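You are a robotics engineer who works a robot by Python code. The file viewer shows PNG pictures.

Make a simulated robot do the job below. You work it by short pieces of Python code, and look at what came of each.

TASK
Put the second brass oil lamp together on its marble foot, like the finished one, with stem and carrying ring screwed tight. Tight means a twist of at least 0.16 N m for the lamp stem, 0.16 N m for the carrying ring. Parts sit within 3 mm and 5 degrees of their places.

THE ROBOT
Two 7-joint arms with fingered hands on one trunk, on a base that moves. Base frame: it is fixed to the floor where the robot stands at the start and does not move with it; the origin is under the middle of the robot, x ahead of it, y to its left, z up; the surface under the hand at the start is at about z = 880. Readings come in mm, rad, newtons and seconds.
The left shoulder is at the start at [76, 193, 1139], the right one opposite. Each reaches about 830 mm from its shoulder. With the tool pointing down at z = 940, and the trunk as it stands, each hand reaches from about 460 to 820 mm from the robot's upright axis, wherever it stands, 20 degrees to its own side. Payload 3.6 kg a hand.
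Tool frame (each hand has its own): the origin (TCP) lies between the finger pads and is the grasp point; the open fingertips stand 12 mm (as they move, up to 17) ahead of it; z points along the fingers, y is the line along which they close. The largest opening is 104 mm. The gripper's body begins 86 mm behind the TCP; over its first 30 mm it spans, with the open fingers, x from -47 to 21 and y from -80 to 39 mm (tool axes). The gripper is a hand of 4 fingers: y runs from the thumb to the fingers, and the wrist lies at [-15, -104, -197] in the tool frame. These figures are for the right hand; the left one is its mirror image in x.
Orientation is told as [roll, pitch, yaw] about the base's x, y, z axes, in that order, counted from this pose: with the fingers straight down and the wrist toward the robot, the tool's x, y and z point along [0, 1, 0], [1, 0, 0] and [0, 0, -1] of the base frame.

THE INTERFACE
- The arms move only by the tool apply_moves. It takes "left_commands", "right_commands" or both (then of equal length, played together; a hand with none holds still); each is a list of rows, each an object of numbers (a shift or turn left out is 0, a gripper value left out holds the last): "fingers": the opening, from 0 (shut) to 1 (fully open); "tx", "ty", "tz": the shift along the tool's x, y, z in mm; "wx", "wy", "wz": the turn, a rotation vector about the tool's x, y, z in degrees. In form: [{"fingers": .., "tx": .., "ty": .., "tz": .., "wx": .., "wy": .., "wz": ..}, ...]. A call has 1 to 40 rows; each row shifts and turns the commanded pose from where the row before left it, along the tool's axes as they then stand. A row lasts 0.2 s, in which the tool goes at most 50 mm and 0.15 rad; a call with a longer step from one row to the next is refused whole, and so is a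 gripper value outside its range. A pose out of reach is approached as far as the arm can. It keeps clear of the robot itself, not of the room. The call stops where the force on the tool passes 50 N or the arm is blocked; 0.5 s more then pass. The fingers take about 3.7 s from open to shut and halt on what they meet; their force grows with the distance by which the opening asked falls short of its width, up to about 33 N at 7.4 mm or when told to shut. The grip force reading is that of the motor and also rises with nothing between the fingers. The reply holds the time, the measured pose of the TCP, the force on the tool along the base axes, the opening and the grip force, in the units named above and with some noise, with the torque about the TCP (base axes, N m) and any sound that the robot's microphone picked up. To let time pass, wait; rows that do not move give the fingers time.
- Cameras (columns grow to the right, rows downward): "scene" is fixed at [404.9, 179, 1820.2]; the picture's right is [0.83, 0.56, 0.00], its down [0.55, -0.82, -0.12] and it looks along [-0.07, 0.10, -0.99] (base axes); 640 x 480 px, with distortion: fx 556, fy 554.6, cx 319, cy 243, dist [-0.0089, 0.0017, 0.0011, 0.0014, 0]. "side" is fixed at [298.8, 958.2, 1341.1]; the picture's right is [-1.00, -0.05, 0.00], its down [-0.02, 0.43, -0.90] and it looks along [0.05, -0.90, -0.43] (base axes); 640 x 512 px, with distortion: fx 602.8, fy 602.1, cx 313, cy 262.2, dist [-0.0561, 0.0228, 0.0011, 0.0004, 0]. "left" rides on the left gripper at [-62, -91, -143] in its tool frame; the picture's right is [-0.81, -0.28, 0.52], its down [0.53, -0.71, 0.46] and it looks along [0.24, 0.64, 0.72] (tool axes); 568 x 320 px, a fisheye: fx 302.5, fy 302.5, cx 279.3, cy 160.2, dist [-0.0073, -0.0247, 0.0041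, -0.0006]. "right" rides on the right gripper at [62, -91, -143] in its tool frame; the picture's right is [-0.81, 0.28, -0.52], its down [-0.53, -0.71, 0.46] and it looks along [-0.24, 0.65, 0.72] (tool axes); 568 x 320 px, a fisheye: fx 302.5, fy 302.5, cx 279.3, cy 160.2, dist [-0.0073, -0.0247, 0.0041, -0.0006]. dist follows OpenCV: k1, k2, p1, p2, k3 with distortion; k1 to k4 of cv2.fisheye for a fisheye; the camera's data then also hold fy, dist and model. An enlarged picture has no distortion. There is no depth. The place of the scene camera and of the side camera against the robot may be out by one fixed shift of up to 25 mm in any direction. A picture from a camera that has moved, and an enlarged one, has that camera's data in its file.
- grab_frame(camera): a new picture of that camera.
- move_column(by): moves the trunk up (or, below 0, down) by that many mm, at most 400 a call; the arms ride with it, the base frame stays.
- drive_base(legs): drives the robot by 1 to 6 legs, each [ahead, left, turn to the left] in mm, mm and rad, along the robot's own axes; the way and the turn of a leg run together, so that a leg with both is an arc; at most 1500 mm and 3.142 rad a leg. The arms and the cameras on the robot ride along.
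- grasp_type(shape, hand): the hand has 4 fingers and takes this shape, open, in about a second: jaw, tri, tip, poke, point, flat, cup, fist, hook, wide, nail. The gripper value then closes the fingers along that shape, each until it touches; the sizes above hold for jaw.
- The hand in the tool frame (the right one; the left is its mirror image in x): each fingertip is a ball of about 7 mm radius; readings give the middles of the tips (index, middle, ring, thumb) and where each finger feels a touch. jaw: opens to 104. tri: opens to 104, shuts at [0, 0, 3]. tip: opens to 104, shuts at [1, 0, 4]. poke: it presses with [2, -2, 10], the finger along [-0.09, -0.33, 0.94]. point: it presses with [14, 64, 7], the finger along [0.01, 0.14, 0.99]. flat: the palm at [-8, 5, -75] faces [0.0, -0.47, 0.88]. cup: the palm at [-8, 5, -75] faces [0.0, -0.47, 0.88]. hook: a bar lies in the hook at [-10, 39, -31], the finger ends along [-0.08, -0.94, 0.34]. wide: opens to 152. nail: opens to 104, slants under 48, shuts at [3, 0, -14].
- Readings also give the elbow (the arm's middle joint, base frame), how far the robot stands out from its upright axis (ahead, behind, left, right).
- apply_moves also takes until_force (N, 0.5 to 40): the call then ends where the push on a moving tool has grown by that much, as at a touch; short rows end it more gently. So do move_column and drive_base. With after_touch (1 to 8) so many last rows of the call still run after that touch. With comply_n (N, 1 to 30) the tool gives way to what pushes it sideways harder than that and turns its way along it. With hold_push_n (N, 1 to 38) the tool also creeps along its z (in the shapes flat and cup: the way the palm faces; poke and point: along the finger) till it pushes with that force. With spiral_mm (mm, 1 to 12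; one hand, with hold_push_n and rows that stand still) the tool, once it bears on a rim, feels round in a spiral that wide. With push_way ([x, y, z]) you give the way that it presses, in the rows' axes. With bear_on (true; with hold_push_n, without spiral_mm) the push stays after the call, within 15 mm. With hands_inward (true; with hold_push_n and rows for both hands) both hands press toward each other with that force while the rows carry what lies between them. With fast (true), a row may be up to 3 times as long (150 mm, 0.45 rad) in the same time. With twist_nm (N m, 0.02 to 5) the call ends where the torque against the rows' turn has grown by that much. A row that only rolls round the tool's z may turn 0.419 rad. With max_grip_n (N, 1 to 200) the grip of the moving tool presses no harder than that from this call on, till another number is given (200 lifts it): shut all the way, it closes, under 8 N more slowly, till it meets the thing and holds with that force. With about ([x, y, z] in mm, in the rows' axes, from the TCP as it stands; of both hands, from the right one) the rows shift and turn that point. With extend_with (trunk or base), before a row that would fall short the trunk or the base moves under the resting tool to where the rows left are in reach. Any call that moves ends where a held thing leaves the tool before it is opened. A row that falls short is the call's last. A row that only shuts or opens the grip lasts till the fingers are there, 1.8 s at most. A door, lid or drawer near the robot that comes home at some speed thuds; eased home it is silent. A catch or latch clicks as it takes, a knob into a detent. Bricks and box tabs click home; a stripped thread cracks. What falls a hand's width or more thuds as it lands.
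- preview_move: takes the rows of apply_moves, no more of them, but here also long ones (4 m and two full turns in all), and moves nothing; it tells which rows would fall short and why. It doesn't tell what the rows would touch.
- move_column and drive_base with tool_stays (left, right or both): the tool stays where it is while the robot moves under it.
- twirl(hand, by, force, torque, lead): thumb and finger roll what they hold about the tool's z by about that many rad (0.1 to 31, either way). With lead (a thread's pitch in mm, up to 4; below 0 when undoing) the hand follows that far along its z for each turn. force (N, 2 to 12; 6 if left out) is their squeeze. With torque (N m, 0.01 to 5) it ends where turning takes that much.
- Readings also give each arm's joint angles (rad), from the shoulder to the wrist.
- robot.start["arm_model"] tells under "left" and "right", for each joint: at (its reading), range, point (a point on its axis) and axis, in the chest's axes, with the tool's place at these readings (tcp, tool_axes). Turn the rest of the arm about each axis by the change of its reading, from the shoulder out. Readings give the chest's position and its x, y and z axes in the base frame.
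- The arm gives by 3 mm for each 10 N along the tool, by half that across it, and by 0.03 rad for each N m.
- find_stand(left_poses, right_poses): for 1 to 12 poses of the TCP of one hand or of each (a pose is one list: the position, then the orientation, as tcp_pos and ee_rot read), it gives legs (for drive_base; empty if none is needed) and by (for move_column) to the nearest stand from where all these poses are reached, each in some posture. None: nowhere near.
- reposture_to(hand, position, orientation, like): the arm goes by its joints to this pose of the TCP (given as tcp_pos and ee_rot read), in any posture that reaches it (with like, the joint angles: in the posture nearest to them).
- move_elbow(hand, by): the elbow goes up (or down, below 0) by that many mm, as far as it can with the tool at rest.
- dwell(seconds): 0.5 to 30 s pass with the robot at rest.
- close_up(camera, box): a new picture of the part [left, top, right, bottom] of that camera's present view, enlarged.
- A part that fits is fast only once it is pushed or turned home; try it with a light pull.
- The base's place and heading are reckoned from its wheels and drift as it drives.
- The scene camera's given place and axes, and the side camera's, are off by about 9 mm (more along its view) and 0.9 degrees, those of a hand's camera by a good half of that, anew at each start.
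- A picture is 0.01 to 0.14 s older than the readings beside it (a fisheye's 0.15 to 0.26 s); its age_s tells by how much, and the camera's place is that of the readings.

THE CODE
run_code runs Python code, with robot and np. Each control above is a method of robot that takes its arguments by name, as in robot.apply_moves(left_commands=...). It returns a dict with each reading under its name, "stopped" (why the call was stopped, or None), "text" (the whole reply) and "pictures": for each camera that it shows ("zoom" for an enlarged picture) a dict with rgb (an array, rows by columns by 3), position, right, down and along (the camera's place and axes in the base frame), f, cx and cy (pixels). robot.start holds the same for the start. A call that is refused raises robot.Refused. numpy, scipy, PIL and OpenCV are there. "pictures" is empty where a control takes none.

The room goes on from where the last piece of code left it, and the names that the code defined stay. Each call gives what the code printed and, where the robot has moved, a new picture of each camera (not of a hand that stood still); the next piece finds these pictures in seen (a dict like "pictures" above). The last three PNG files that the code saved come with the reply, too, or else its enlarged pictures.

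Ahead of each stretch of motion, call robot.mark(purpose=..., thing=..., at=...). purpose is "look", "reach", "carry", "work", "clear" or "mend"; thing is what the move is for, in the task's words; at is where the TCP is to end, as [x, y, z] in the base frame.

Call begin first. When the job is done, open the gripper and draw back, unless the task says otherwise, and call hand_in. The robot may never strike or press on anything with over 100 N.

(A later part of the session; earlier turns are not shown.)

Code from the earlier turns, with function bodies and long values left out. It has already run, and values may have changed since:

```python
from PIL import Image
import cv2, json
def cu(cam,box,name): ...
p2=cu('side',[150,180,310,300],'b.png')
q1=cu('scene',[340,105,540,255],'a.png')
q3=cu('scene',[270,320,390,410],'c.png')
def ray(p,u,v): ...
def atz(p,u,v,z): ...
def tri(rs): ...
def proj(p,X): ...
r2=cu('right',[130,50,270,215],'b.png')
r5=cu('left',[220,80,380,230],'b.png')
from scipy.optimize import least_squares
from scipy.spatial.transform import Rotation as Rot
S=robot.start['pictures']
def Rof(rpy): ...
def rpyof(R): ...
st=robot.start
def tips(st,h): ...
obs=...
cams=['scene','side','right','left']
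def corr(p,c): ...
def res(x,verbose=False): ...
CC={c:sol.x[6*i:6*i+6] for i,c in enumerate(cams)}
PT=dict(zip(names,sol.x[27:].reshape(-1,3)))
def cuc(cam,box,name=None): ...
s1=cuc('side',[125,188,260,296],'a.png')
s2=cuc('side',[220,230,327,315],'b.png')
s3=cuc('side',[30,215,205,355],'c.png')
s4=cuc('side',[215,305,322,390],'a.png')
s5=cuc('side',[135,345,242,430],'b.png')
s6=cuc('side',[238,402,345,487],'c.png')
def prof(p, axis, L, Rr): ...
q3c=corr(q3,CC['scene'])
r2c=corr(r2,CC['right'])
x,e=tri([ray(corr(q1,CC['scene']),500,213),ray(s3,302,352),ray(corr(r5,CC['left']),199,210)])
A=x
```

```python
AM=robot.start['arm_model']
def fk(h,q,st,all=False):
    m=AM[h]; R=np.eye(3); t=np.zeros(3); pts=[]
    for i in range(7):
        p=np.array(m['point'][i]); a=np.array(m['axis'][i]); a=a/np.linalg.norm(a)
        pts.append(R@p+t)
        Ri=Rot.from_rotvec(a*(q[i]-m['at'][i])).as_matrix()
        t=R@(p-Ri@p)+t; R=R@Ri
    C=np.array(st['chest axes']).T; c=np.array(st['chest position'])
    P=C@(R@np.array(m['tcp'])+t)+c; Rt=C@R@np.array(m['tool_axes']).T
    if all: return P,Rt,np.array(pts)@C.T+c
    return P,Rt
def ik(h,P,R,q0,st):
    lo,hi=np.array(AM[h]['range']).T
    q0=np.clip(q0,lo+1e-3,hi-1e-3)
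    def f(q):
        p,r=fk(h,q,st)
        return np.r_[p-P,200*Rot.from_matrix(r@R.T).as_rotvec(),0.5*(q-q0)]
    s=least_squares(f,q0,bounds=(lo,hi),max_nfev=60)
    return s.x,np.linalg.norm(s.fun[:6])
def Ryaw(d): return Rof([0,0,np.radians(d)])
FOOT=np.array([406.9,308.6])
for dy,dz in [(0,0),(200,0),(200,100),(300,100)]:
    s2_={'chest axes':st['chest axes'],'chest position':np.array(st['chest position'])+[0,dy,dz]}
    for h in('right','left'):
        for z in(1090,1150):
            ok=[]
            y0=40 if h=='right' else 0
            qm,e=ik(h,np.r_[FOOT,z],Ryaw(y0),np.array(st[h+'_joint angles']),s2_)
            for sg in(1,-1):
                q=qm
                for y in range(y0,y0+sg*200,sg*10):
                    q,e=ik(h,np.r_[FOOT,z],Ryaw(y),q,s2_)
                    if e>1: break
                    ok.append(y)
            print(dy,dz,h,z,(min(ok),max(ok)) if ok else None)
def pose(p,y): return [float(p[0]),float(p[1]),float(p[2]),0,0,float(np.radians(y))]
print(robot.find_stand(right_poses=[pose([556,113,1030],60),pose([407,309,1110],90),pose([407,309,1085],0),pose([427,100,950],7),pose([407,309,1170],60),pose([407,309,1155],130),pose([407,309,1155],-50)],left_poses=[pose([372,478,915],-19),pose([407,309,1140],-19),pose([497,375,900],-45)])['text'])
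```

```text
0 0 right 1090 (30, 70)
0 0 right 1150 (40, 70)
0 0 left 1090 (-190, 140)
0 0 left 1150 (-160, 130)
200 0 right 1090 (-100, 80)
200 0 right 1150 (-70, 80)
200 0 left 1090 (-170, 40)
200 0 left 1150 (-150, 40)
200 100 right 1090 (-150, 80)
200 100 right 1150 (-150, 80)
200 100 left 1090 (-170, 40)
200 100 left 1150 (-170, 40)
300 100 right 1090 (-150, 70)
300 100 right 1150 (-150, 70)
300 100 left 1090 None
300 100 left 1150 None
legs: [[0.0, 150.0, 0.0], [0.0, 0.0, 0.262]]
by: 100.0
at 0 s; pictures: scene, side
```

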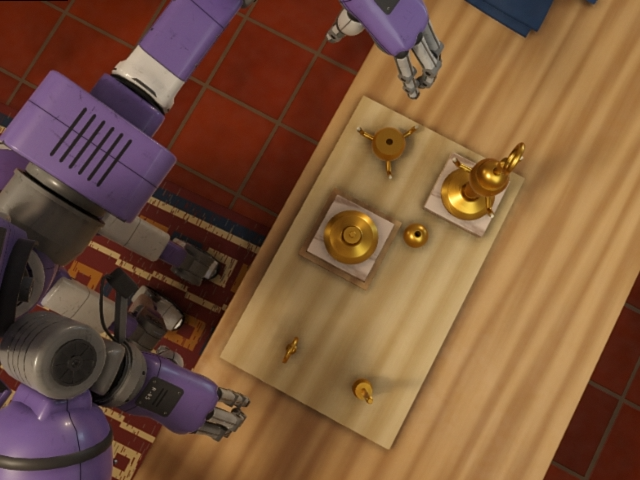

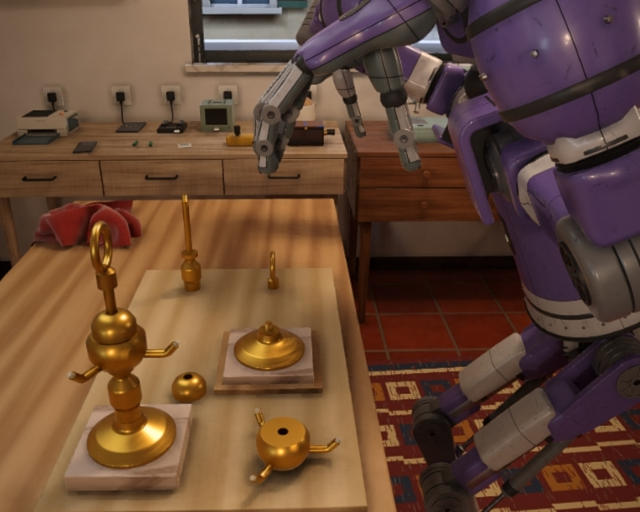

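```python
last=robot.start
def cur(h,r=None):
    r=r or last
    return np.array(r[h+'_tcp_pos'],float),Rof(r[h+'_ee_rot'])
def rows_from(P,R,poses):
    rows=[]
    for item in poses:
        p,r=item[0],item[1]; g=item[2] if len(item)>2 else None
        t=R.T@(np.array(p,float)-P); w=np.degrees(Rot.from_matrix(R.T@r).as_rotvec())
        row=dict(tx=float(t[0]),ty=float(t[1]),tz=float(t[2]),wx=float(w[0]),wy=float(w[1]),wz=float(w[2]))
        if g is not None: row['fingers']=float(g)
        rows.append(row); P=np.array(p,float); R=r
    return rows
P,R=cur('left'); Pr,Rr=cur('right')
seq=[([556,113,1120],-30),([556,113,1030],-30),([556,113,1110],-30),([407,309,1110],0),([407,309,1080],0),([407,309,1080],-120),([407,309,1150],-60),([372,478,1100],-19),([372,478,915],-19),([372,478,1140],-19),([407,309,1140],-19),([407,309,1030],-19),([407,309,1140],-19),([497,375,1100],-45),([497,375,900],-45),([497,375,1130],-45),([407,309,1130],-45),([407,309,1050],-45),([407,309,1150],-45),([427,100,1100],7),([427,100,950],7),([427,100,1180],7),([407,309,1180],7),([407,309,1155],7),([407,309,1155],-80),([407,309,1155],-170)]
L=rows_from(P,R,[(p,Ryaw(y)) for p,y in seq])
Rw=rows_from(Pr,Rr,[([370,-230,1130],Rr)])+[{} for _ in L[1:]]
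r=robot.preview_move(left_commands=L,right_commands=Rw)
print(r['text'])
q=np.array(st['left_joint angles'])
pp,yy=P,0
for p,y in seq:
    for a in np.linspace(0.2,1,5):
        q,e=ik('left',pp+(np.array(p)-pp)*a,Ryaw(yy+(y-yy)*a),q,st)
    pp,yy=np.array(p,float),y
    pts=fk('left',q,st,True)[2]
    print(p,y,'err %.1f'%e,q,'elbow',pts[3],'wrist',pts[5])
```

```text
left hand would fall short: row 26 (row 26: joint 2, 6 at its end (1 is at the shoulder); short by 2.0 mm and 0.157 rad; the last pose is in reach with the trunk moved by 50.0 mm; with extend_with the robot looks for a place from which the rows are in reach)
right hand would fall short: row 1, 2, 3, 4, 5, 6, 7, 8, 9, 10, 11, 12, 13, 14, 15, 16, 17, 18, 19, 20, 21, 22, 23, 24, 25, 26 (row 1: the arm would meet the robot's body; short by 257.0 mm and 0.0 rad; another posture of the arm reaches the last pose; with extend_with the robot looks for a place from which the rows are in reach)
left fingertips at the last pose, as now bent (base frame): [[348.0, 305.0, 1153.0], [350.0, 288.0, 1152.0], [352.0, 271.0, 1156.0], [465.0, 319.0, 1154.0]]
right fingertips at the last pose, as now bent (base frame): [[429.0, -224.0, 1128.0], [430.0, -241.0, 1127.0], [430.0, -258.0, 1131.0], [312.0, -230.0, 1129.0]]
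[556, 113, 1120] -30 err 0.0 [-0.44  2.37  1.33  1.72  1.75 -1.1   0.45] elbow [ 280.82  389.45 1270.16] wrist [ 473.04  178.22 1317.29]
[556, 113, 1030] -30 err 0.0 [-0.56  2.33  1.23  1.86  1.56 -0.93  0.57] elbow [ 288.1   400.67 1237.43] wrist [ 473.04  178.23 1227.3 ]
[556, 113, 1110] -30 err 0.0 [-0.45  2.36  1.32  1.74  1.73 -1.08  0.46] elbow [ 281.53  391.34 1266.16] wrist [ 473.04  178.23 1307.3 ]
[407, 309, 1110] 0 err 0.0 [-0.16  1.65  1.33  2.25  1.58 -1.55  0.76] elbow [ 115.91  500.99 1174.5 ] wrist [ 302.54  324.02 1307.3 ]
[407, 309, 1080] 0 err 0.0 [-0.21  1.6   1.28  2.31  1.51 -1.49  0.77] elbow [ 107.72  503.28 1160.27] wrist [ 302.54  324.02 1277.3 ]
[407, 309, 1080] -120 err 0.0 [-0.48  1.96  1.27  1.58  2.45 -1.83 -1.54] elbow [ 202.46  470.56 1207.49] wrist [ 472.13  391.93 1277.35]
[407, 309, 1150] -60 err 0.0 [-0.21  1.75  1.33  1.8   2.2  -1.53 -0.49] elbow [ 137.48  494.25 1195.17] wrist [ 367.73  406.93 1347.31]
[372, 478, 1100] -19 err 0.0 [-0.17  1.37  1.41  1.79  1.74 -1.66 -0.23] elbow [  58.84  503.9  1109.67] wrist [ 278.11  526.15 1297.3 ]
[372, 478, 915] -19 err 0.0 [-0.28  1.1   1.04  1.93  1.57 -1.23 -0.4 ] elbow [   0.02  481.81 1045.36] wrist [ 278.12  526.14 1112.31]
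[372, 478, 1140] -19 err 0.0 [-0.11  1.46  1.44  1.71  1.76 -1.74 -0.2 ] elbow [  76.08  505.59 1131.04] wrist [ 278.11  526.15 1337.3 ]
[407, 309, 1140] -19 err 0.0 [-0.16  1.67  1.38  2.1   1.79 -1.5   0.35] elbow [ 117.48  500.21 1179.  ] wrist [ 313.11  357.19 1337.3 ]
[407, 309, 1030] -19 err 0.0 [-0.32  1.49  1.22  2.29  1.57 -1.28  0.34] elbow [  83.83  505.5  1131.3 ] wrist [ 313.11  357.19 1227.3 ]
[407, 309, 1140] -19 err 0.0 [-0.16  1.67  1.38  2.1   1.79 -1.5   0.35] elbow [ 117.43  500.21 1179.07] wrist [ 313.11  357.19 1337.3 ]
[497, 375, 1100] -45 err 0.0 [-0.4   1.82  1.29  1.53  2.06 -1.37 -0.55] elbow [ 164.67  487.59 1194.35] wrist [ 433.72  459.42 1297.31]
[497, 375, 900] -45 err 0.0 [-0.73  1.73  1.08  1.66  2.03 -0.87 -0.74] elbow [ 151.12  496.43 1147.83] wrist [ 433.72  459.41 1097.32]
[497, 375, 1130] -45 err 0.0 [-0.35  1.86  1.31  1.47  2.07 -1.43 -0.54] elbow [ 171.61  482.76 1206.75] wrist [ 433.72  459.42 1327.31]
[407, 309, 1130] -45 err 0.0 [-0.24  1.67  1.37  1.95  2.03 -1.46 -0.2 ] elbow [ 121.09  500.08 1176.14] wrist [ 343.72  393.44 1327.3 ]
[407, 309, 1050] -45 err 0.0 [-0.34  1.55  1.26  2.09  1.92 -1.29 -0.25] elbow [  97.33  504.9  1144.09] wrist [ 343.72  393.44 1247.3 ]
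[407, 309, 1150] -45 err 0.0 [-0.21  1.7   1.38  1.91  2.05 -1.5  -0.19] elbow [ 127.2   497.74 1185.98] wrist [ 343.72  393.44 1347.3 ]
[427, 100, 1100] 7 err 0.0 [-0.22  2.4   1.3   2.27  1.57 -1.44  1.61] elbow [ 251.    382.37 1315.5 ] wrist [ 321.52  102.22 1297.32]
[427, 100, 950] 7 err 0.0 [-0.52  2.45  1.07  2.44  1.07 -1.36  1.94] elbow [ 306.3   371.27 1253.03] wrist [ 321.53  102.23 1147.33]
[427, 100, 1180] 7 err 0.0 [-0.13  2.42  1.41  2.08  1.74 -1.56  1.44] elbow [ 236.23  375.63 1335.39] wrist [ 321.51  102.22 1377.31]
[407, 309, 1180] 7 err 0.0 [-0.07  1.81  1.39  2.1   1.66 -1.71  0.86] elbow [ 137.15  488.92 1218.59] wrist [ 301.49  311.19 1377.3 ]
[407, 309, 1155] 7 err 0.0 [-0.09  1.76  1.37  2.17  1.62 -1.67  0.88] elbow [ 131.7   493.38 1204.79] wrist [ 301.49  311.19 1352.3 ]
[407, 309, 1155] -80 err 0.0 [-0.31  1.84  1.39  1.65  2.35 -1.67 -0.83] elbow [ 162.9   485.2  1207.93] wrist [ 403.58  414.43 1352.32]
[407, 309, 1155] -170 err 7.8 [ 0.08  2.57  0.35  1.42  2.73 -2.01 -2.72] elbow [ 217.76  353.86 1366.11] wrist [ 503.88  312.46 1351.67]
at 0 s; pictures: scene, side
```

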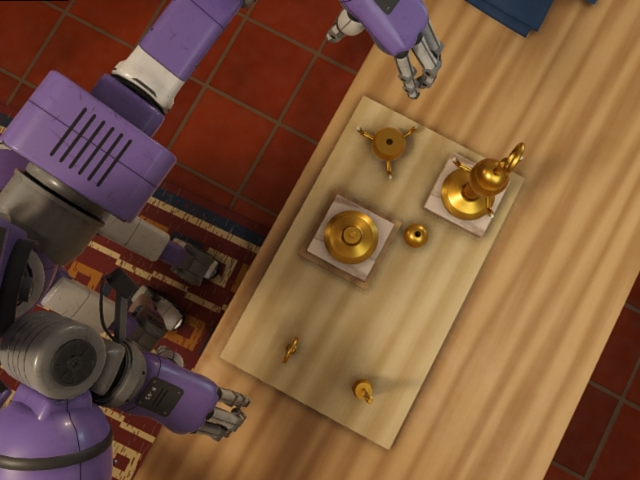

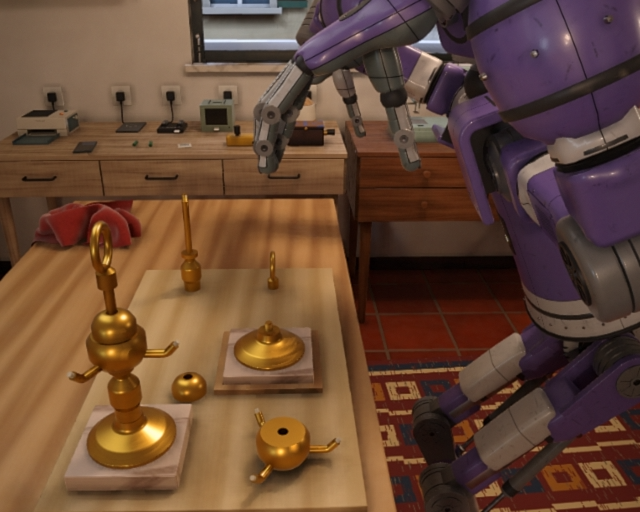

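```python
def pv(L=None,Rw=None):
    kw={}
    if L: kw['left_commands']=L
    if Rw: kw['right_commands']=Rw
    t=robot.preview_move(**kw)['text']
    return ' | '.join(l for l in t.split('\n') if 'fingertips' not in l)
for p,y in [([370,-230,1130],0),([370,-130,1130],0),([400,-130,1130],0),([420,-130,1130],20),([430,-130,1120],45),([440,-100,1130],60),([400,-150,1100],30)]:
    print(p,y,pv(Rw=rows_from(Pr,Rr,[(p,Ryaw(y))])))
for y in (60,80,100,120):
    print(y,pv(L=rows_from(P,R,[([407,309,1155],Ryaw(0)),([407,309,1155],Ryaw(y)),([407,309,1155],Ryaw(y-90)),([407,309,1155],Ryaw(y-180))]),Rw=rows_from(Pr,Rr,[([430,-130,1120],Ryaw(45))])+[{},{},{}]))
```

```text
[370, -230, 1130] 0 right hand would fall short: row 1 (row 1: the arm would meet the robot's body; short by 257.0 mm and 0.0 rad; another posture of the arm reaches the last pose; with extend_with the robot looks for a place from which the rows are in reach)
[370, -130, 1130] 0 right hand would fall short: row 1 (row 1: the arm would meet the robot's body; short by 158.0 mm and 0.0 rad; another posture of the arm reaches the last pose; with extend_with the robot looks for a place from which the rows are in reach)
[400, -130, 1130] 0 every row is in reach
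[420, -130, 1130] 20 every row is in reach
[430, -130, 1120] 45 every row is in reach
[440, -100, 1130] 60 every row is in reach
[400, -150, 1100] 30 every row is in reach
60 every row is in reach
80 every row is in reach
100 every row is in reach
120 every row is in reach
at 0 s; pictures: scene, side
```

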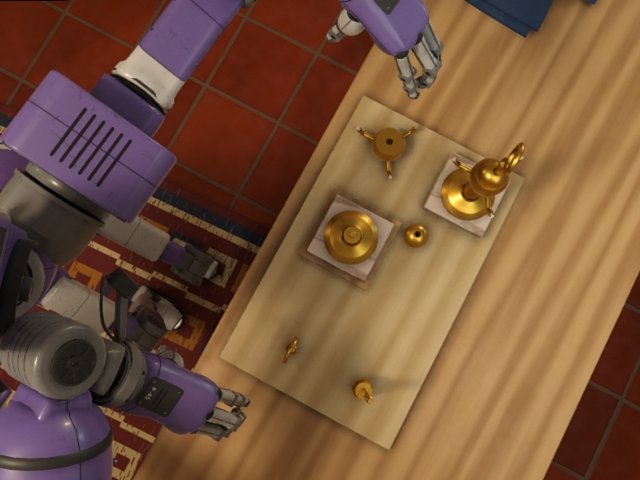

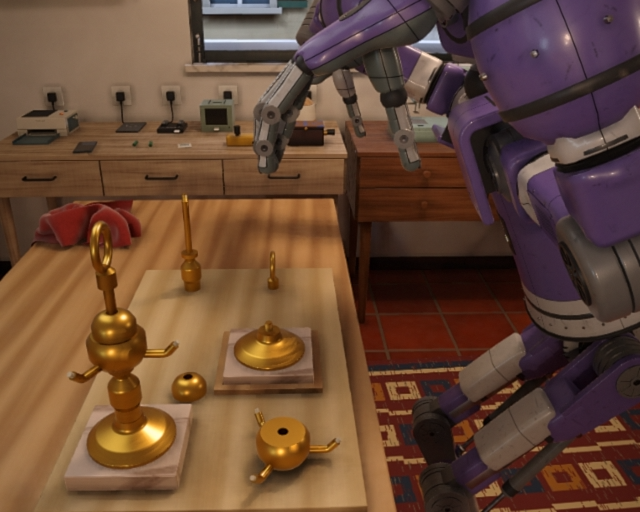

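```python
from scipy.spatial.transform import Slerp
def show(r,h='left'):
    global last
    last=r
    print('t',r['time_s'],'stopped:',r['stopped'])
    print(' pos',r[h+'_tcp_pos'],'rpy',np.degrees(r[h+'_ee_rot']),'F',r[h+'_ft_force'],'M',r[h+'_moment'],'w',r[h+'_gripper_width'],'gf',r[h+'_gripper_force'])
    print(' tips',r[h+'_fingertips'])
    skip=('time_s','left_tcp','left_ee','left_ft_force:','left_moment','left_gripper','left_shape','left_fingertips','left_joint','left_elbow','right_','trunk','robot x','stands','chest')
    for l in r['text'].split('\n'):
        if not l.startswith(skip): print('  >',l)
    return r
def path(pts,blend=40,vmax=40,acc=14,wmax=7.5):
    """pts: list of [x,y,z,yaw]; rounded corners, eased speed; returns sampled [x,y,z,yaw]"""
    pts=[np.array(p,float) for p in pts]; k=vmax/wmax
    dense=[pts[0]]
    def line(a,b):
        for t in np.linspace(0,1,30)[1:]: dense.append(a+(b-a)*t)
    for i in range(1,len(pts)-1):
        a,b,c=pts[i-1],pts[i],pts[i+1]
        bl=blend[i-1] if hasattr(blend,'__len__') else blend
        la,lc=np.linalg.norm((b-a)[:3]),np.linalg.norm((c-b)[:3])
        s=b+(a-b)*min(bl/max(la,1e-6),0.5 if i>1 else 1);e=b+(c-b)*min(bl/max(lc,1e-6),0.5 if i<len(pts)-2 else 1)
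        line(dense[-1],s)
        for t in np.linspace(0,1,20)[1:]: dense.append((1-t)**2*s+2*t*(1-t)*b+t*t*e)
    line(dense[-1],pts[-1]); D=np.array(dense); d=np.diff(D,axis=0)
    s=np.r_[0,np.cumsum(np.maximum(np.linalg.norm(d[:,:3],axis=1),np.abs(d[:,3])*k)+1e-9)]
    n=1
    while True:
        v=np.array([min(vmax,acc*(i+0.7),acc*(n-i-0.4)) for i in range(n)])
        if v.sum()>=s[-1]: break
        n+=1
    c=np.cumsum(v)*s[-1]/v.sum()
    return np.array([np.interp(c,s,D[:,j]) for j in range(4)]).T
def here(h='left'):
    return np.r_[last[h+'_tcp_pos'],np.degrees(last[h+'_ee_rot'][2])]
def mkrows(h,S_,g=None):
    P,R=cur(h)
    rows=rows_from(P,R,[(s[:3],Ryaw(s[3])) for s in S_])
    if g is not None:
        for i,row in enumerate(rows): row['fingers']=float(g[0]+(g[1]-g[0])*(i+1)/len(rows)) if hasattr(g,'__len__') else float(g)
    return rows
def handcam(h,P,R):
    sx=1 if h=='right' else -1
    p=dict(S[h]); P0,R0_=cur(h,robot.start)
    p['position']=P+R@R0_.T@(S[h]['position']-P0)
    for k in('right','down','along'): p[k]=R@R0_.T@S[h][k]
    return p
for y in(45,60,75):
    c=handcam('right',np.array([450,-130,1130.]),Ryaw(y)); print(y,proj(c,[407,309,950]),proj(c,[407,309,1110]),proj(c,[556,113,1030]),proj(c,[427,100,950]))
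STEM=np.array([556.2,113.2])
SL=path([here(),[*STEM,1120,0],[*STEM,1075,0]],blend=40)
SR=path([here('right'),[450,-130,1130,60]])
L=mkrows('left',SL,(1,0.4)); Rw=mkrows('right',SR); print(len(L),len(Rw))
Rw+= [{} for _ in range(len(L)-len(Rw))]
t=pv(L,Rw); print(t)
if t.startswith('every'):
    robot.mark(purpose='reach',thing='lamp stem',at=[*STEM,1025])
    show(robot.grasp_type(shape='tip',hand='left'))
    show(robot.apply_moves(left_commands=L,right_commands=Rw))
    print(last['text'])
```

```text
45 [110.     5.23] [134.42 -76.21] [234.84  50.86] [131.33  97.22]
60 [170.15   9.12] [203.92 -64.62] [278.66  72.48] [172.81  96.21]
75 [226.35  25.22] [267.46 -40.75] [317.22 101.04] [212.39 104.49]
15 11
every row is in reach
t 0.9 stopped: None
 pos [319.7, 458.4, 1209.2] rpy [ 0.11 -0.06  0.11] F [-0.2, 0.4, 0.2] M [0.02, 0.02, 0.01] w 103.6 gf 0.1
 tips [[0.4, 58.7, 3.5], [8.9, -2.7, -42.8], [24.6, -8.0, -50.8], [-0.1, -59.2, 1.8]]
t 4.4 stopped: None
 pos [555.8, 111.4, 1076.2] rpy [ 0.11 -0.06  0.  ] F [-0.5, 0.2, -0.2] M [0.01, -0.02, 0.04] w 38.0 gf 0.0
 tips [[-1.5, 23.6, 2.7], [9.1, -3.5, -47.4], [25.3, -7.3, -56.2], [-0.3, -24.5, 3.5]]
  > left joints allow a turn about the tool's z of: [1.745, -0.349]
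  > right joints allow a turn about the tool's z of: [3.142, 0.0]
time_s: 4.4
left_tcp_pos: [555.8, 111.4, 1076.2]
left_ee_rot: [0.002, -0.001, 0.0]
left_ft_force: [-0.5, 0.2, -0.2]
left_moment: [0.01, -0.02, 0.04]
left_gripper_width: 38.0
left_gripper_force: 0.0
left_shape: tip
left_fingertips: [[-1.5, 23.6, 2.7], [9.1, -3.5, -47.4], [25.3, -7.3, -56.2], [-0.3, -24.5, 3.5]]
left_joint angles: [-0.414, 2.457, 1.206, 1.869, 1.442, -1.216, 1.21]
left_elbow: [293.4, 369.0, 1281.3]
right_tcp_pos: [448.5, -127.8, 1130.3]
right_ee_rot: [-0.001, 0.002, 1.034]
right_ft_force: [0.4, 0.5, -0.7]
right_moment: [0.05, 0.01, -0.02]
right_gripper_width: 103.7
right_gripper_force: 0.1
right_shape: jaw
right_fingertips: [[6.1, 58.1, 2.9], [-11.2, 58.9, 4.1], [-28.3, 58.5, -0.2], [0.0, -59.1, 1.8]]
right_joint angles: [1.833, 0.677, -0.49, 1.955, -1.534, 1.852, -3.012]
right_elbow: [323.6, -378.2, 1096.4]
left joints allow a turn about the tool's z of: [1.745, -0.349]
right joints allow a turn about the tool's z of: [3.142, 0.0]
trunk travel left (down, up): [-372.0, 164.0]
robot x, y, heading: [-0.3, -2.3, -0.002]
stands out: [605.0, 267.0, 440.0, 455.0]
chest position: [59.1, -0.3, 1148.0]
chest axes: [[0.8635, 0.0, -0.5043], [0.0, 1.0, 0.0], [0.5043, 0.0, 0.8635]]
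at 4 s; pictures: scene, right, left, side
```

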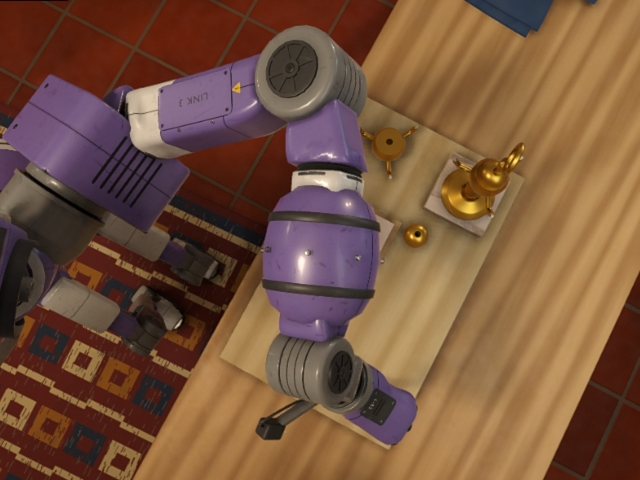

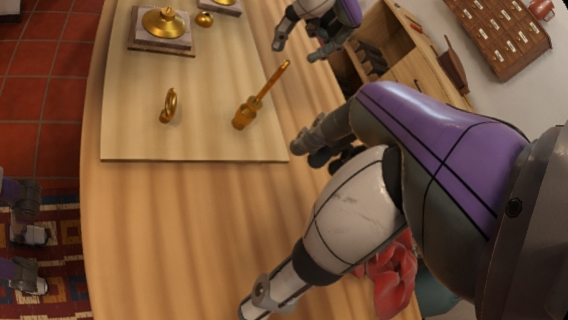

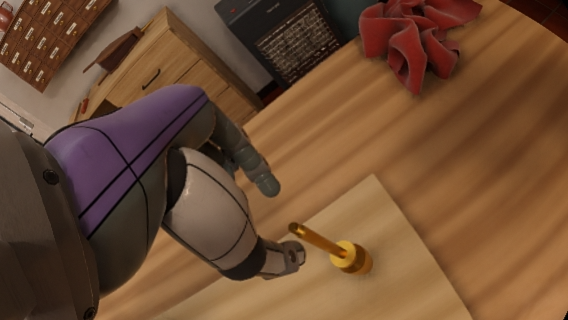

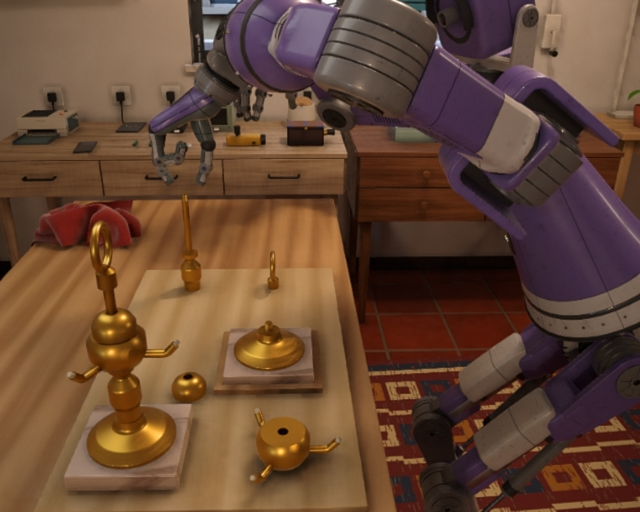

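```python
def campic(cam):
    if cam in('scene','side'): return corr(S[cam],CC[cam])
    return handcam(cam,*cur(cam))
# hand camera corrections kept in tool frame
HC={}
for h in('left','right'):
    R_=cur(h,robot.start)[1]; HC[h]=np.r_[R_.T@CC[h][:3],R_.T@CC[h][3:]]
def zoomat(cam,X,half,name=None,marks=()):
    u,v=proj(campic(cam),X)
    H,W=S[cam]['rgb'].shape[:2]
    hy=half*(H/W if cam in('scene','side') else 1)
    u=np.clip(u,half,W-half); v=np.clip(v,hy,H-hy)
    r=robot.close_up(camera=cam,box=[float(u-half),float(v-hy),float(u+half),float(v+hy)]); raw=r['pictures']['zoom']
    if cam in HC:
        R_=cur(cam)[1]; p=corr(raw,np.r_[R_@HC[cam][:3],R_@HC[cam][3:]])
    else: p=corr(raw,CC[cam])
    p['raw']=raw; p['state']=last; p['cam']=cam
    if name: draw(p,name,marks)
    return p
def draw(p,name,marks=()):
    im=p['rgb'].copy()
    im=(255*(im/255.)**0.75).astype(np.uint8)
    for X,rad in marks:
        uv=proj(p,X); dist=(np.array(X)-p['position'])@p['along']
        c=(int(uv[0]*16),int(uv[1]*16))
        cv2.circle(im,c,24,(0,255,255),-1,cv2.LINE_AA,4)
        if rad>0: cv2.circle(im,c,int(16*p['f']*rad/dist),(0,255,0),1,cv2.LINE_AA,4)
        if rad<0:
            pts=np.array([proj(p,np.array(X)+[-rad*np.cos(a),-rad*np.sin(a),0]) for a in np.linspace(0,6.283,40)])
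            cv2.polylines(im,[(pts*16).astype(np.int32)],True,(0,255,255),1,cv2.LINE_AA,4)
    Image.fromarray(im).save(name)
T=tips(last,'left'); print(T)
mk=[(T[0],7),(T[3],7),(PT['stemtop'],-3.2)]
z1=zoomat('side',[556,113,1090],53,'a.png',mk)
z2=zoomat('left',[556,113,1065],60,'b.png',mk)
z3=zoomat('right',[556,113,1075],40,'c.png',mk)
```

```text
[[ 579.4   109.91 1073.52]
 [ 552.25  120.41 1123.61]
 [ 548.44  136.59 1132.44]
 [ 531.3   111.11 1072.67]]
at 4 s; pictures: a.png, b.png, c.png
```

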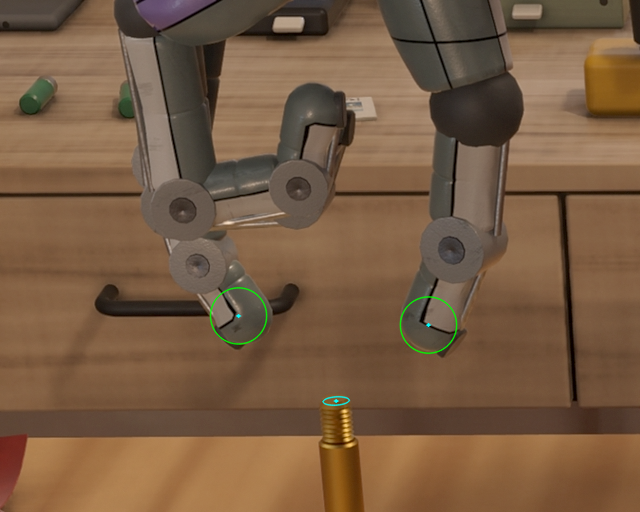

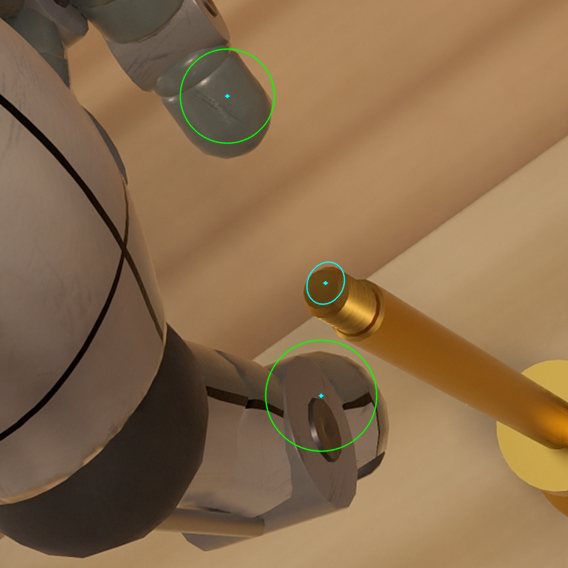

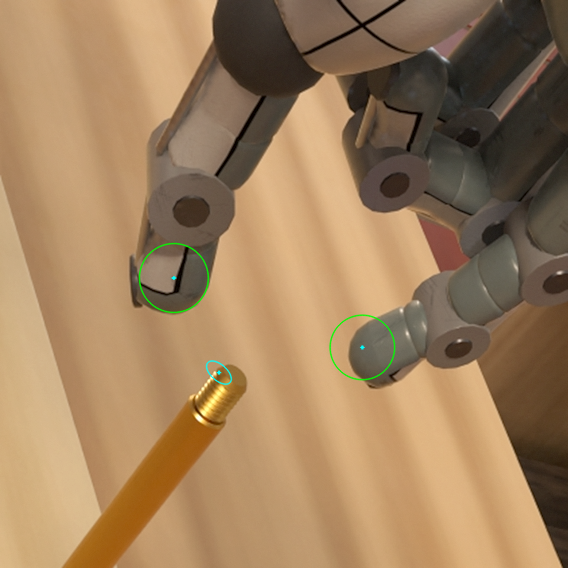

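```python
a,e1=tri([ray(z1,243,317),ray(z2,228,113),ray(z3,382,352)])
b,e2=tri([ray(z1,432,322),ray(z2,335,420),ray(z3,179,280)])
c,e3=tri([ray(z1,336,402),ray(z2,326,287),ray(z3,233,378)])
print(a,e1,b,e2,c,e3,sep='\n')
print('mid seen',(a+b)/2,'mid read',(T[0]+T[3])/2,'stem in reading frame',c-(a+b)/2+(T[0]+T[3])/2)
z4=zoomat('left',T[3],30,'a.png',mk)
z5=zoomat('left',[556,113,980],60,'b.png',[([556.2,113.2,957],-13),([556.2,113.2,892],-13),([556.2,113.2,1052.5],-3.2)])
z6=zoomat('right',[450,330,930],55,'c.png',[(PT[k],0) for k in('stud','lid','frA','frB','frC','frD')])
```

```text
[ 579.49  109.36 1073.7 ]
[1.3260216241288783, 2.977504849941727, 4.10146196622732]
[ 529.96  110.04 1073.01]
[0.5528311800760373, 2.3924604406414005, 1.9133200670077615]
[ 556.67  112.52 1052.84]
[0.9090560248344116, 1.6310334971462042, 2.4118293037246286]
mid seen [ 554.72  109.7  1073.35] mid read [ 555.35  110.51 1073.1 ] stem in reading frame [ 557.3   113.32 1052.59]
at 4 s; pictures: a.png, b.png, c.png
```

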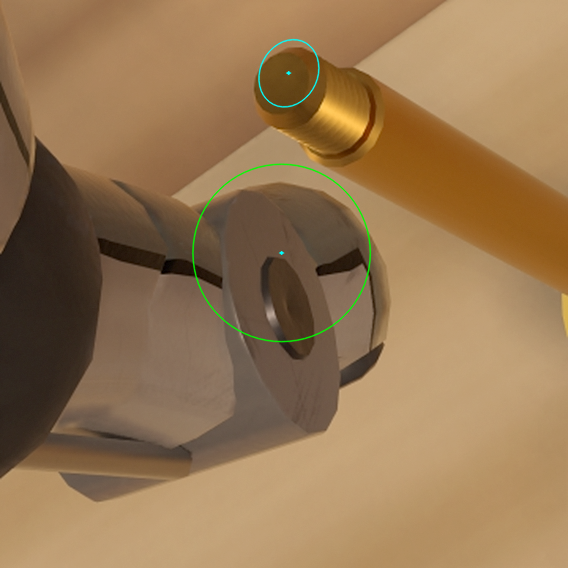

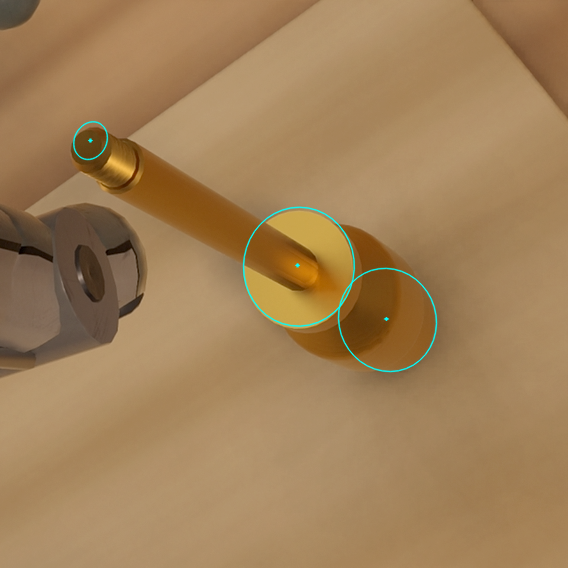

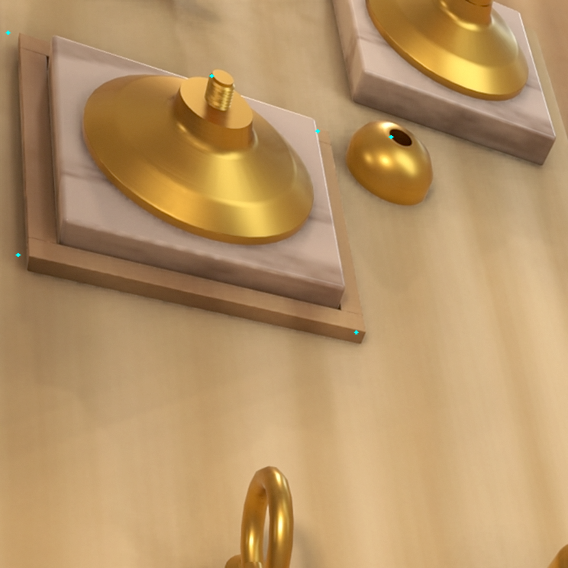

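```python
OBS=[]  # (point name, cam, raw pic, state, u, v, sigma)
for n in obs:
    for c,p,u,v in obs[n]: OBS.append((n,c,p,robot.start,u,v,1.2))
KN={'lthumb':('left',robot.start,np.array(st['left_fingertips'][3]),1.5),'rthumb':('right',robot.start,np.array(st['right_fingertips'][3]),1.5)}
def add(n,p,u,v,s=1.5): OBS.append((n,p['cam'],p['raw'],p['state'],u,v,s))
for p,u,v in[(z1,243,317),(z2,228,113),(z3,382,352)]: add('i1',p,u,v,3)
for p,u,v in[(z1,432,322),(z2,326,416),(z3,179,280)]: add('t1',p,u,v,3)
for p,u,v in[(z1,336,402),(z2,326,287),(z3,233,378)]: add('stemtop',p,u,v)
add('collar',z5,299,268); OBS.append(('collar','scene',q3,robot.start,499,380,1.5)); OBS.append(('collar','right',r2,robot.start,336,215,1.5)); OBS.append(('collar','side',p2,robot.start,160,305,1.5))
add('stud',z6,223,78);add('lid',z6,401,136);add('frA',z6,19,34);add('frD',z6,28,256);add('frC',z6,366,331)
KN['i1']=('left',last,np.array(last['left_fingertips'][0]),0.5);KN['t1']=('left',last,np.array(last['left_fingertips'][3]),0.5)
def BA(verbose=False):
    global CC,HC,PT,VE
    names=list(dict.fromkeys(o[0] for o in OBS))
    views=list(dict.fromkeys([(o[1],o[3]['time_s']) for o in OBS if o[1] in HC]+[(k[0],k[1]['time_s']) for k in KN.values()]))
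    X0=[]
    for n in names:
        if n in KN: h,s_,x,_=KN[n];P_,R_=cur(h,s_);X0.append(P_+R_@x)
        elif n in PT: X0.append(PT[n])
        else: X0.append(tri([ray(o[2],o[4],o[5]) if o[1] in HC else ray(corr(o[2],CC[o[1]]),o[4],o[5]) for o in OBS if o[0]==n])[0])
    nv=len(views)
    def res(x,vb=False):
        C={c:x[6*i:6*i+6] for i,c in enumerate(cams)};sh=x[24:27];V=dict(zip(views,x[27:27+6*nv].reshape(-1,6)));X=dict(zip(names,x[27+6*nv:].reshape(-1,3)))
        r=[]
        for n,c,p,s_,u,v,sg in OBS:
            Y=X[n]
            if c in HC:
                P_,R_=cur(c,s_);ve=V[(c,s_['time_s'])]
                Y=P_+Rot.from_rotvec(-ve[3:]).apply(Y-P_-ve[:3]); q=corr(p,np.r_[R_@C[c][:3],R_@C[c][3:]])
            else: q=corr(p,C[c])
            e=proj(q,Y)-[u,v]; r+=list(e/sg)
            if vb and np.abs(e/sg).max()>1.3: print(n,c,e)
        for n,(h,s_,xx,sg) in KN.items():
            P_,R_=cur(h,s_);ve=V[(h,s_['time_s'])]
            r+=list((X[n]-(P_+ve[:3]+Rot.from_rotvec(ve[3:]).apply(R_@xx)))/sg)
        for c in cams:
            if c in('scene','side'): r+=list((C[c][:3]-sh)/6)+list(C[c][3:]/0.010)
            else: r+=list(C[c][:3]/3)+list(C[c][3:]/0.006)
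        for v in V.values(): r+=list(v[:3]/0.7)+list(v[3:]/0.003)
        r+=list(sh/14)
        return np.array(r)
    x0=np.r_[CC['scene'],CC['side'],HC['right'],HC['left'],15,0,12,np.zeros(6*nv),np.ravel(X0)]
    s=least_squares(res,x0,x_scale='jac',max_nfev=12); res(s.x,True)
    CC['scene'],CC['side'],HC['right'],HC['left']=s.x[:24].reshape(4,6)
    VE=dict(zip(views,s.x[27:27+6*nv].reshape(-1,6)));PT.update(dict(zip(names,s.x[27+6*nv:].reshape(-1,3))))
    print('cost',s.cost)
    for c in('scene','side'): print(c,CC[c][:3],np.degrees(CC[c][3:]))
    for c in HC: print(c,HC[c][:3],np.degrees(HC[c][3:]))
    for v in VE: print(v,VE[v][:3],np.degrees(VE[v][3:]))
BA()
for n in PT: print(n,PT[n])
```

```text
bdC left [-1.57 -0.41]
bdD right [-0.28  1.59]
i1 left [ 0.58 -4.11]
i1 right [-7.97 -2.01]
cost 26.59007598717061
scene [18.07 -2.5  16.37] [ 0.18 -0.46 -0.26]
side [15.91 -3.61 11.04] [-0.04  0.16  0.44]
left [-2.94  1.18 -3.4 ] [ 0.15  0.27 -0.14]
right [1.23 0.76 0.68] [ 0.12 -0.06 -0.16]
('right', 0.0) [ 0.07 -0.28 -0.01] [-0.02 -0.1  -0.09]
('left', 0.0) [0.13 0.07 0.  ] [0.12 0.06 0.08]
('left', 4.4) [ 0.05 -0.07  0.2 ] [-0.05  0.01 -0.01]
('right', 4.4) [-0.29  0.29 -0.22] [-0.11  0.05  0.12]
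stud [408.39 308.8  954.03]
lid [498.47 375.13 915.23]
font [373.28 478.71 928.55]
stemtop [ 557.36  113.03 1052.81]
sp1 [316.12 472.53 914.65]
sp2 [397.21 531.32 915.93]
sp3 [407.18 431.5  915.69]
frA [337.4  366.47 900.14]
frB [467.02 379.61 900.53]
frC [480.03 250.04 900.29]
frD [349.85 237.8  899.68]
bdA [287.45 536.78 889.17]
bdC [653.69  52.28 892.01]
bdD [337.48  22.23 891.9 ]
bdB [602.21 567.76 890.52]
fsp1 [ 474.51  476.01 1029.84]
fsp2 [ 565.25  434.27 1030.52]
fsp3 [ 555.91  533.46 1030.78]
lthumb [ 262.33  457.93 1207.68]
rthumb [ 295.67   26.88 1127.46]
i1 [ 579.7   109.93 1073.75]
t1 [ 531.    111.06 1072.82]
collar [557.59 112.55 956.6 ]
at 4 s; pictures: none, as the robot has not moved
```

```python
STEM=np.array([557.4,112.9]); FOOT=PT['stud'][:2].copy()
def go(pts,g=None,h='left',blend=40,vmax=40,acc=14,wmax=7.5,**kw):
    S_=path([here(h)]+list(pts),blend=blend,vmax=vmax,acc=acc,wmax=wmax)
    rows=mkrows(h,S_,g)
    return show(robot.apply_moves(**{h+'_commands':rows},**kw),h)
go([[557.8,113.8,1060,0],[557.8,113.8,1036,0]],g=(0.4,0.2),blend=10,vmax=15,acc=6)
T=tips(last,'left'); print(T)
mk=[(T[0],7),(T[3],7),(PT['stemtop'],-3.2)]
z1=zoomat('side',[556,113,1050],53,'a.png',mk)
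z2=zoomat('left',[556,113,1040],50,'b.png',mk)
z3=zoomat('right',[556,113,1045],35,'c.png',mk)
```

```text
t 5.9 stopped: None
 pos [557.3, 114.5, 1037.2] rpy [ 0.11 -0.11  0.  ] F [-0.2, -0.7, 3.6] M [-0.01, -0.01, -0.02] w 18.5 gf 11.3
 tips [[-0.8, 9.4, 1.3], [9.1, -3.9, -52.3], [24.8, -7.6, -60.0], [0.7, -8.9, 0.4]]
  > left_touch: [[0.4, 5.2, 1.0], -, -, [1.3, -3.5, -0.2]]
  > left joints allow a turn about the tool's z of: [1.745, -0.524]
[[ 566.7   113.7  1035.92]
 [ 553.3   123.5  1089.51]
 [ 549.58  139.18 1097.23]
 [ 548.4   115.2  1036.78]]
at 6 s; pictures: scene, left, side, a.png, b.png, c.png
```

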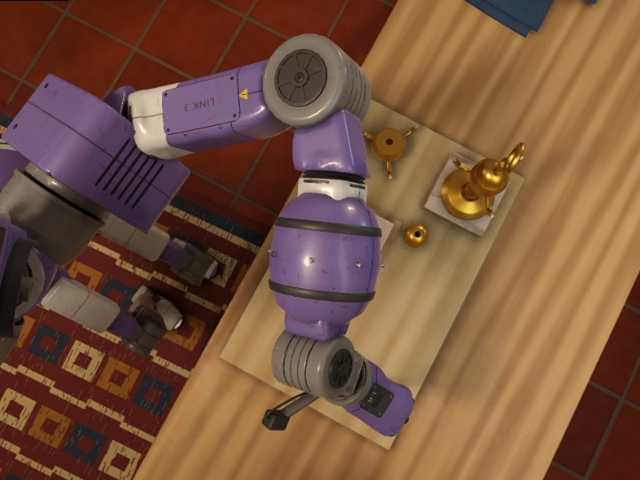

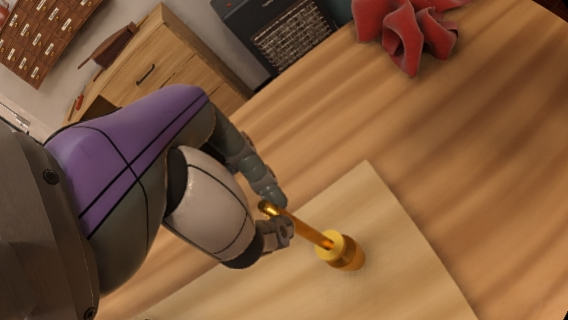

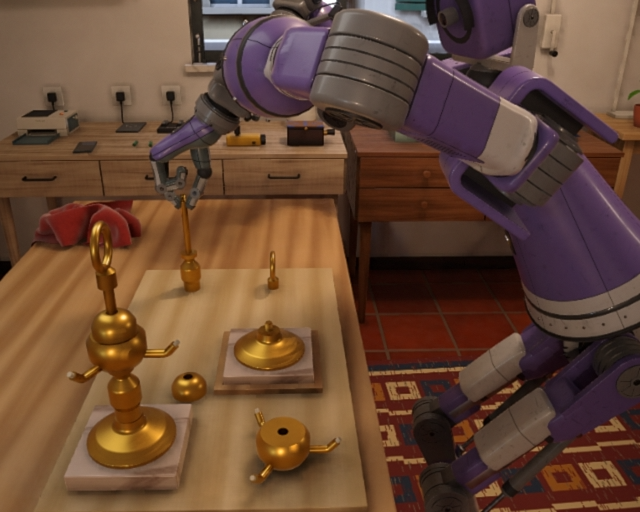

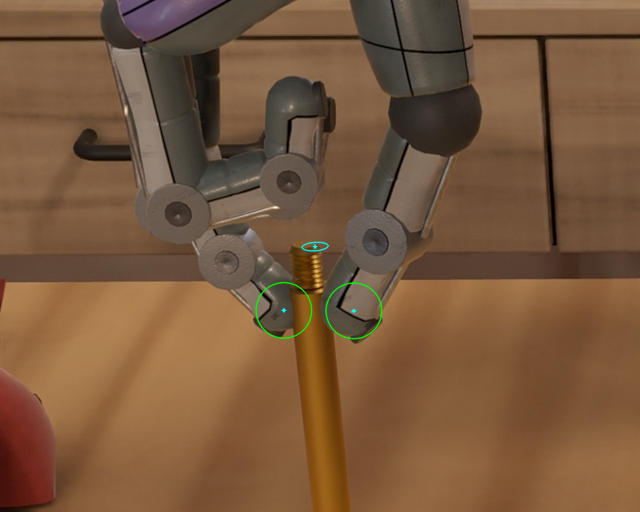

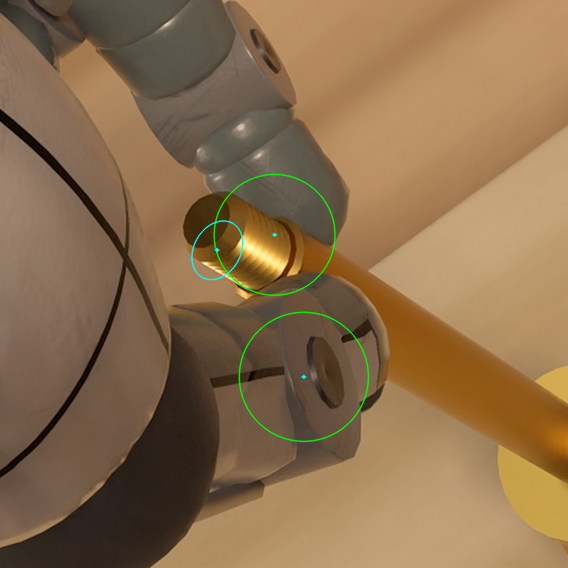

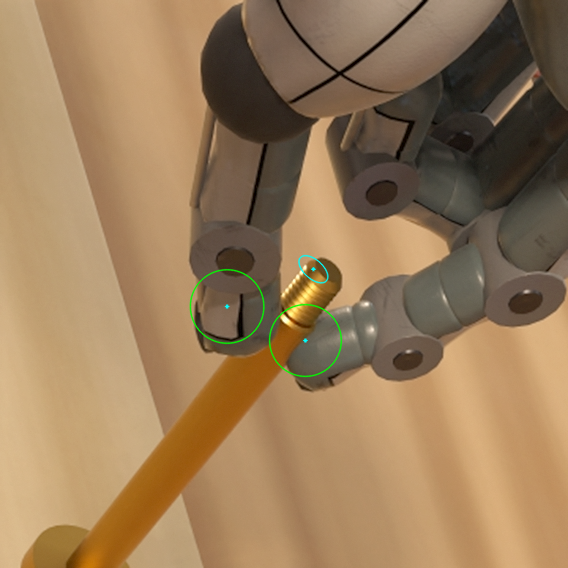

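```python
r=robot.grab_frame(camera='left'); print(r['text'])
if 'left_tcp_pos' in r: last=r
T=tips(last,'left'); print(T)
mk=[(T[0],7),(T[3],7),(PT['stemtop'],-3.2),(PT['collar'],-13),([*STEM,892],-13)]
z1=zoomat('side',[556,113,990],80,'a.png',mk)
z2=zoomat('left',[556,113,1000],70,'b.png',mk)
z3=zoomat('right',[556,113,990],50,'c.png',mk)
```

```text
taken
[[ 566.7   113.7  1035.92]
 [ 553.3   123.5  1089.51]
 [ 549.58  139.18 1097.23]
 [ 548.4   115.2  1036.78]]
at 6 s; pictures: a.png, b.png, c.png
```

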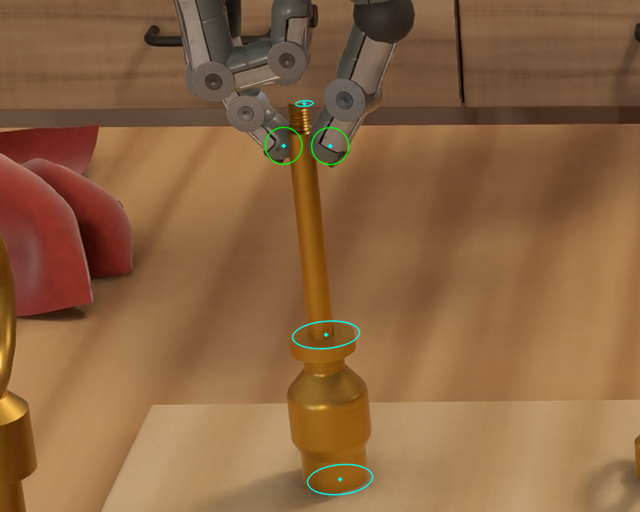

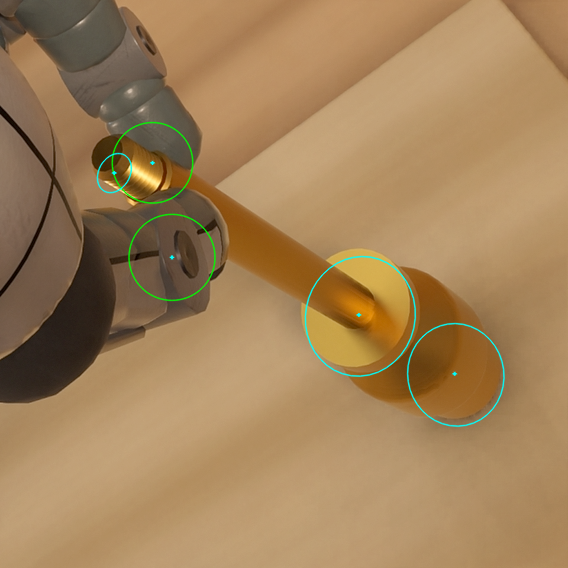

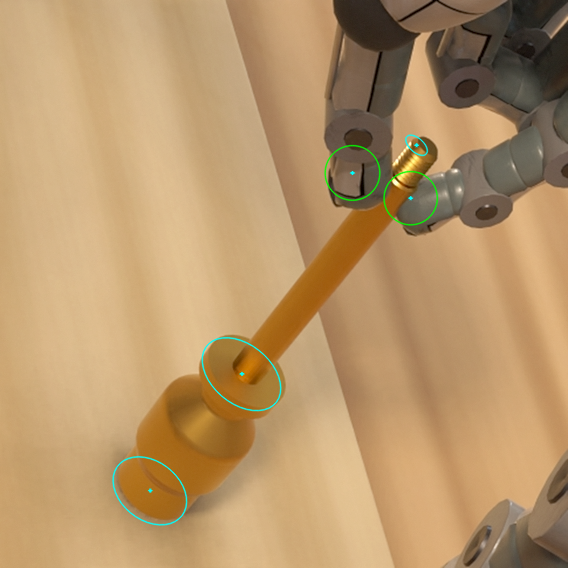

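```python
show(robot.apply_moves(left_commands=[{'fingers':0}],max_grip_n=16))
if last['left_gripper_force']>10 and last['left_gripper_width']>8:
    robot.mark(purpose='carry',thing='lamp stem',at=[*FOOT,1098])
    h0=here()
    go([[h0[0],h0[1],h0[2]+15,0]],vmax=10,acc=5)
T=tips(last,'left'); print(T)
mk=[(T[0],7),(T[3],7)]
z1=zoomat('side',[556,113,1000],80,'a.png',mk)
z2=zoomat('left',[556,113,1015],70,'b.png',mk)
z3=zoomat('right',[556,113,1000],50,'c.png',mk)
```

```text
t 6.6 stopped: None
 pos [558.1, 114.8, 1039.1] rpy [-0.06 -0.23 -0.06] F [-0.2, 0.3, 5.6] M [0.0, -0.05, -0.01] w 13.3 gf 16.3
 tips [[-2.9, 9.5, 3.3], [8.8, -3.2, -57.6], [24.8, -4.6, -66.1], [-0.6, -9.1, 0.7]]
  > left_mean force: [-0.31, -0.32, 4.15]
  > left_touch: [[-2.2, 6.1, 1.4], -, -, [-0.3, -3.3, 0.8]]
  > left joints allow a turn about the tool's z of: [1.745, -0.524]
t 7.9 stopped: None
 pos [557.3, 114.5, 1051.3] rpy [-0.23  0.17  0.  ] F [-1.0, -0.5, -2.0] M [-0.02, -0.03, -0.03] w 10.6 gf 16.2
 tips [[-1.6, 9.4, 2.6], [7.8, -2.7, -58.3], [24.9, -3.5, -66.0], [-1.2, -10.0, 2.3]]
  > left_touch: [[-0.3, 6.0, 3.0], -, -, [0.4, -4.2, 2.3]]
  > left joints allow a turn about the tool's z of: [1.745, -0.349]
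[[ 566.69  112.89 1048.68]
 [ 554.77  122.53 1109.58]
 [ 554.    139.66 1117.21]
 [ 547.29  113.29 1049.03]]
at 8 s; pictures: scene, left, side, a.png, b.png, c.png
```

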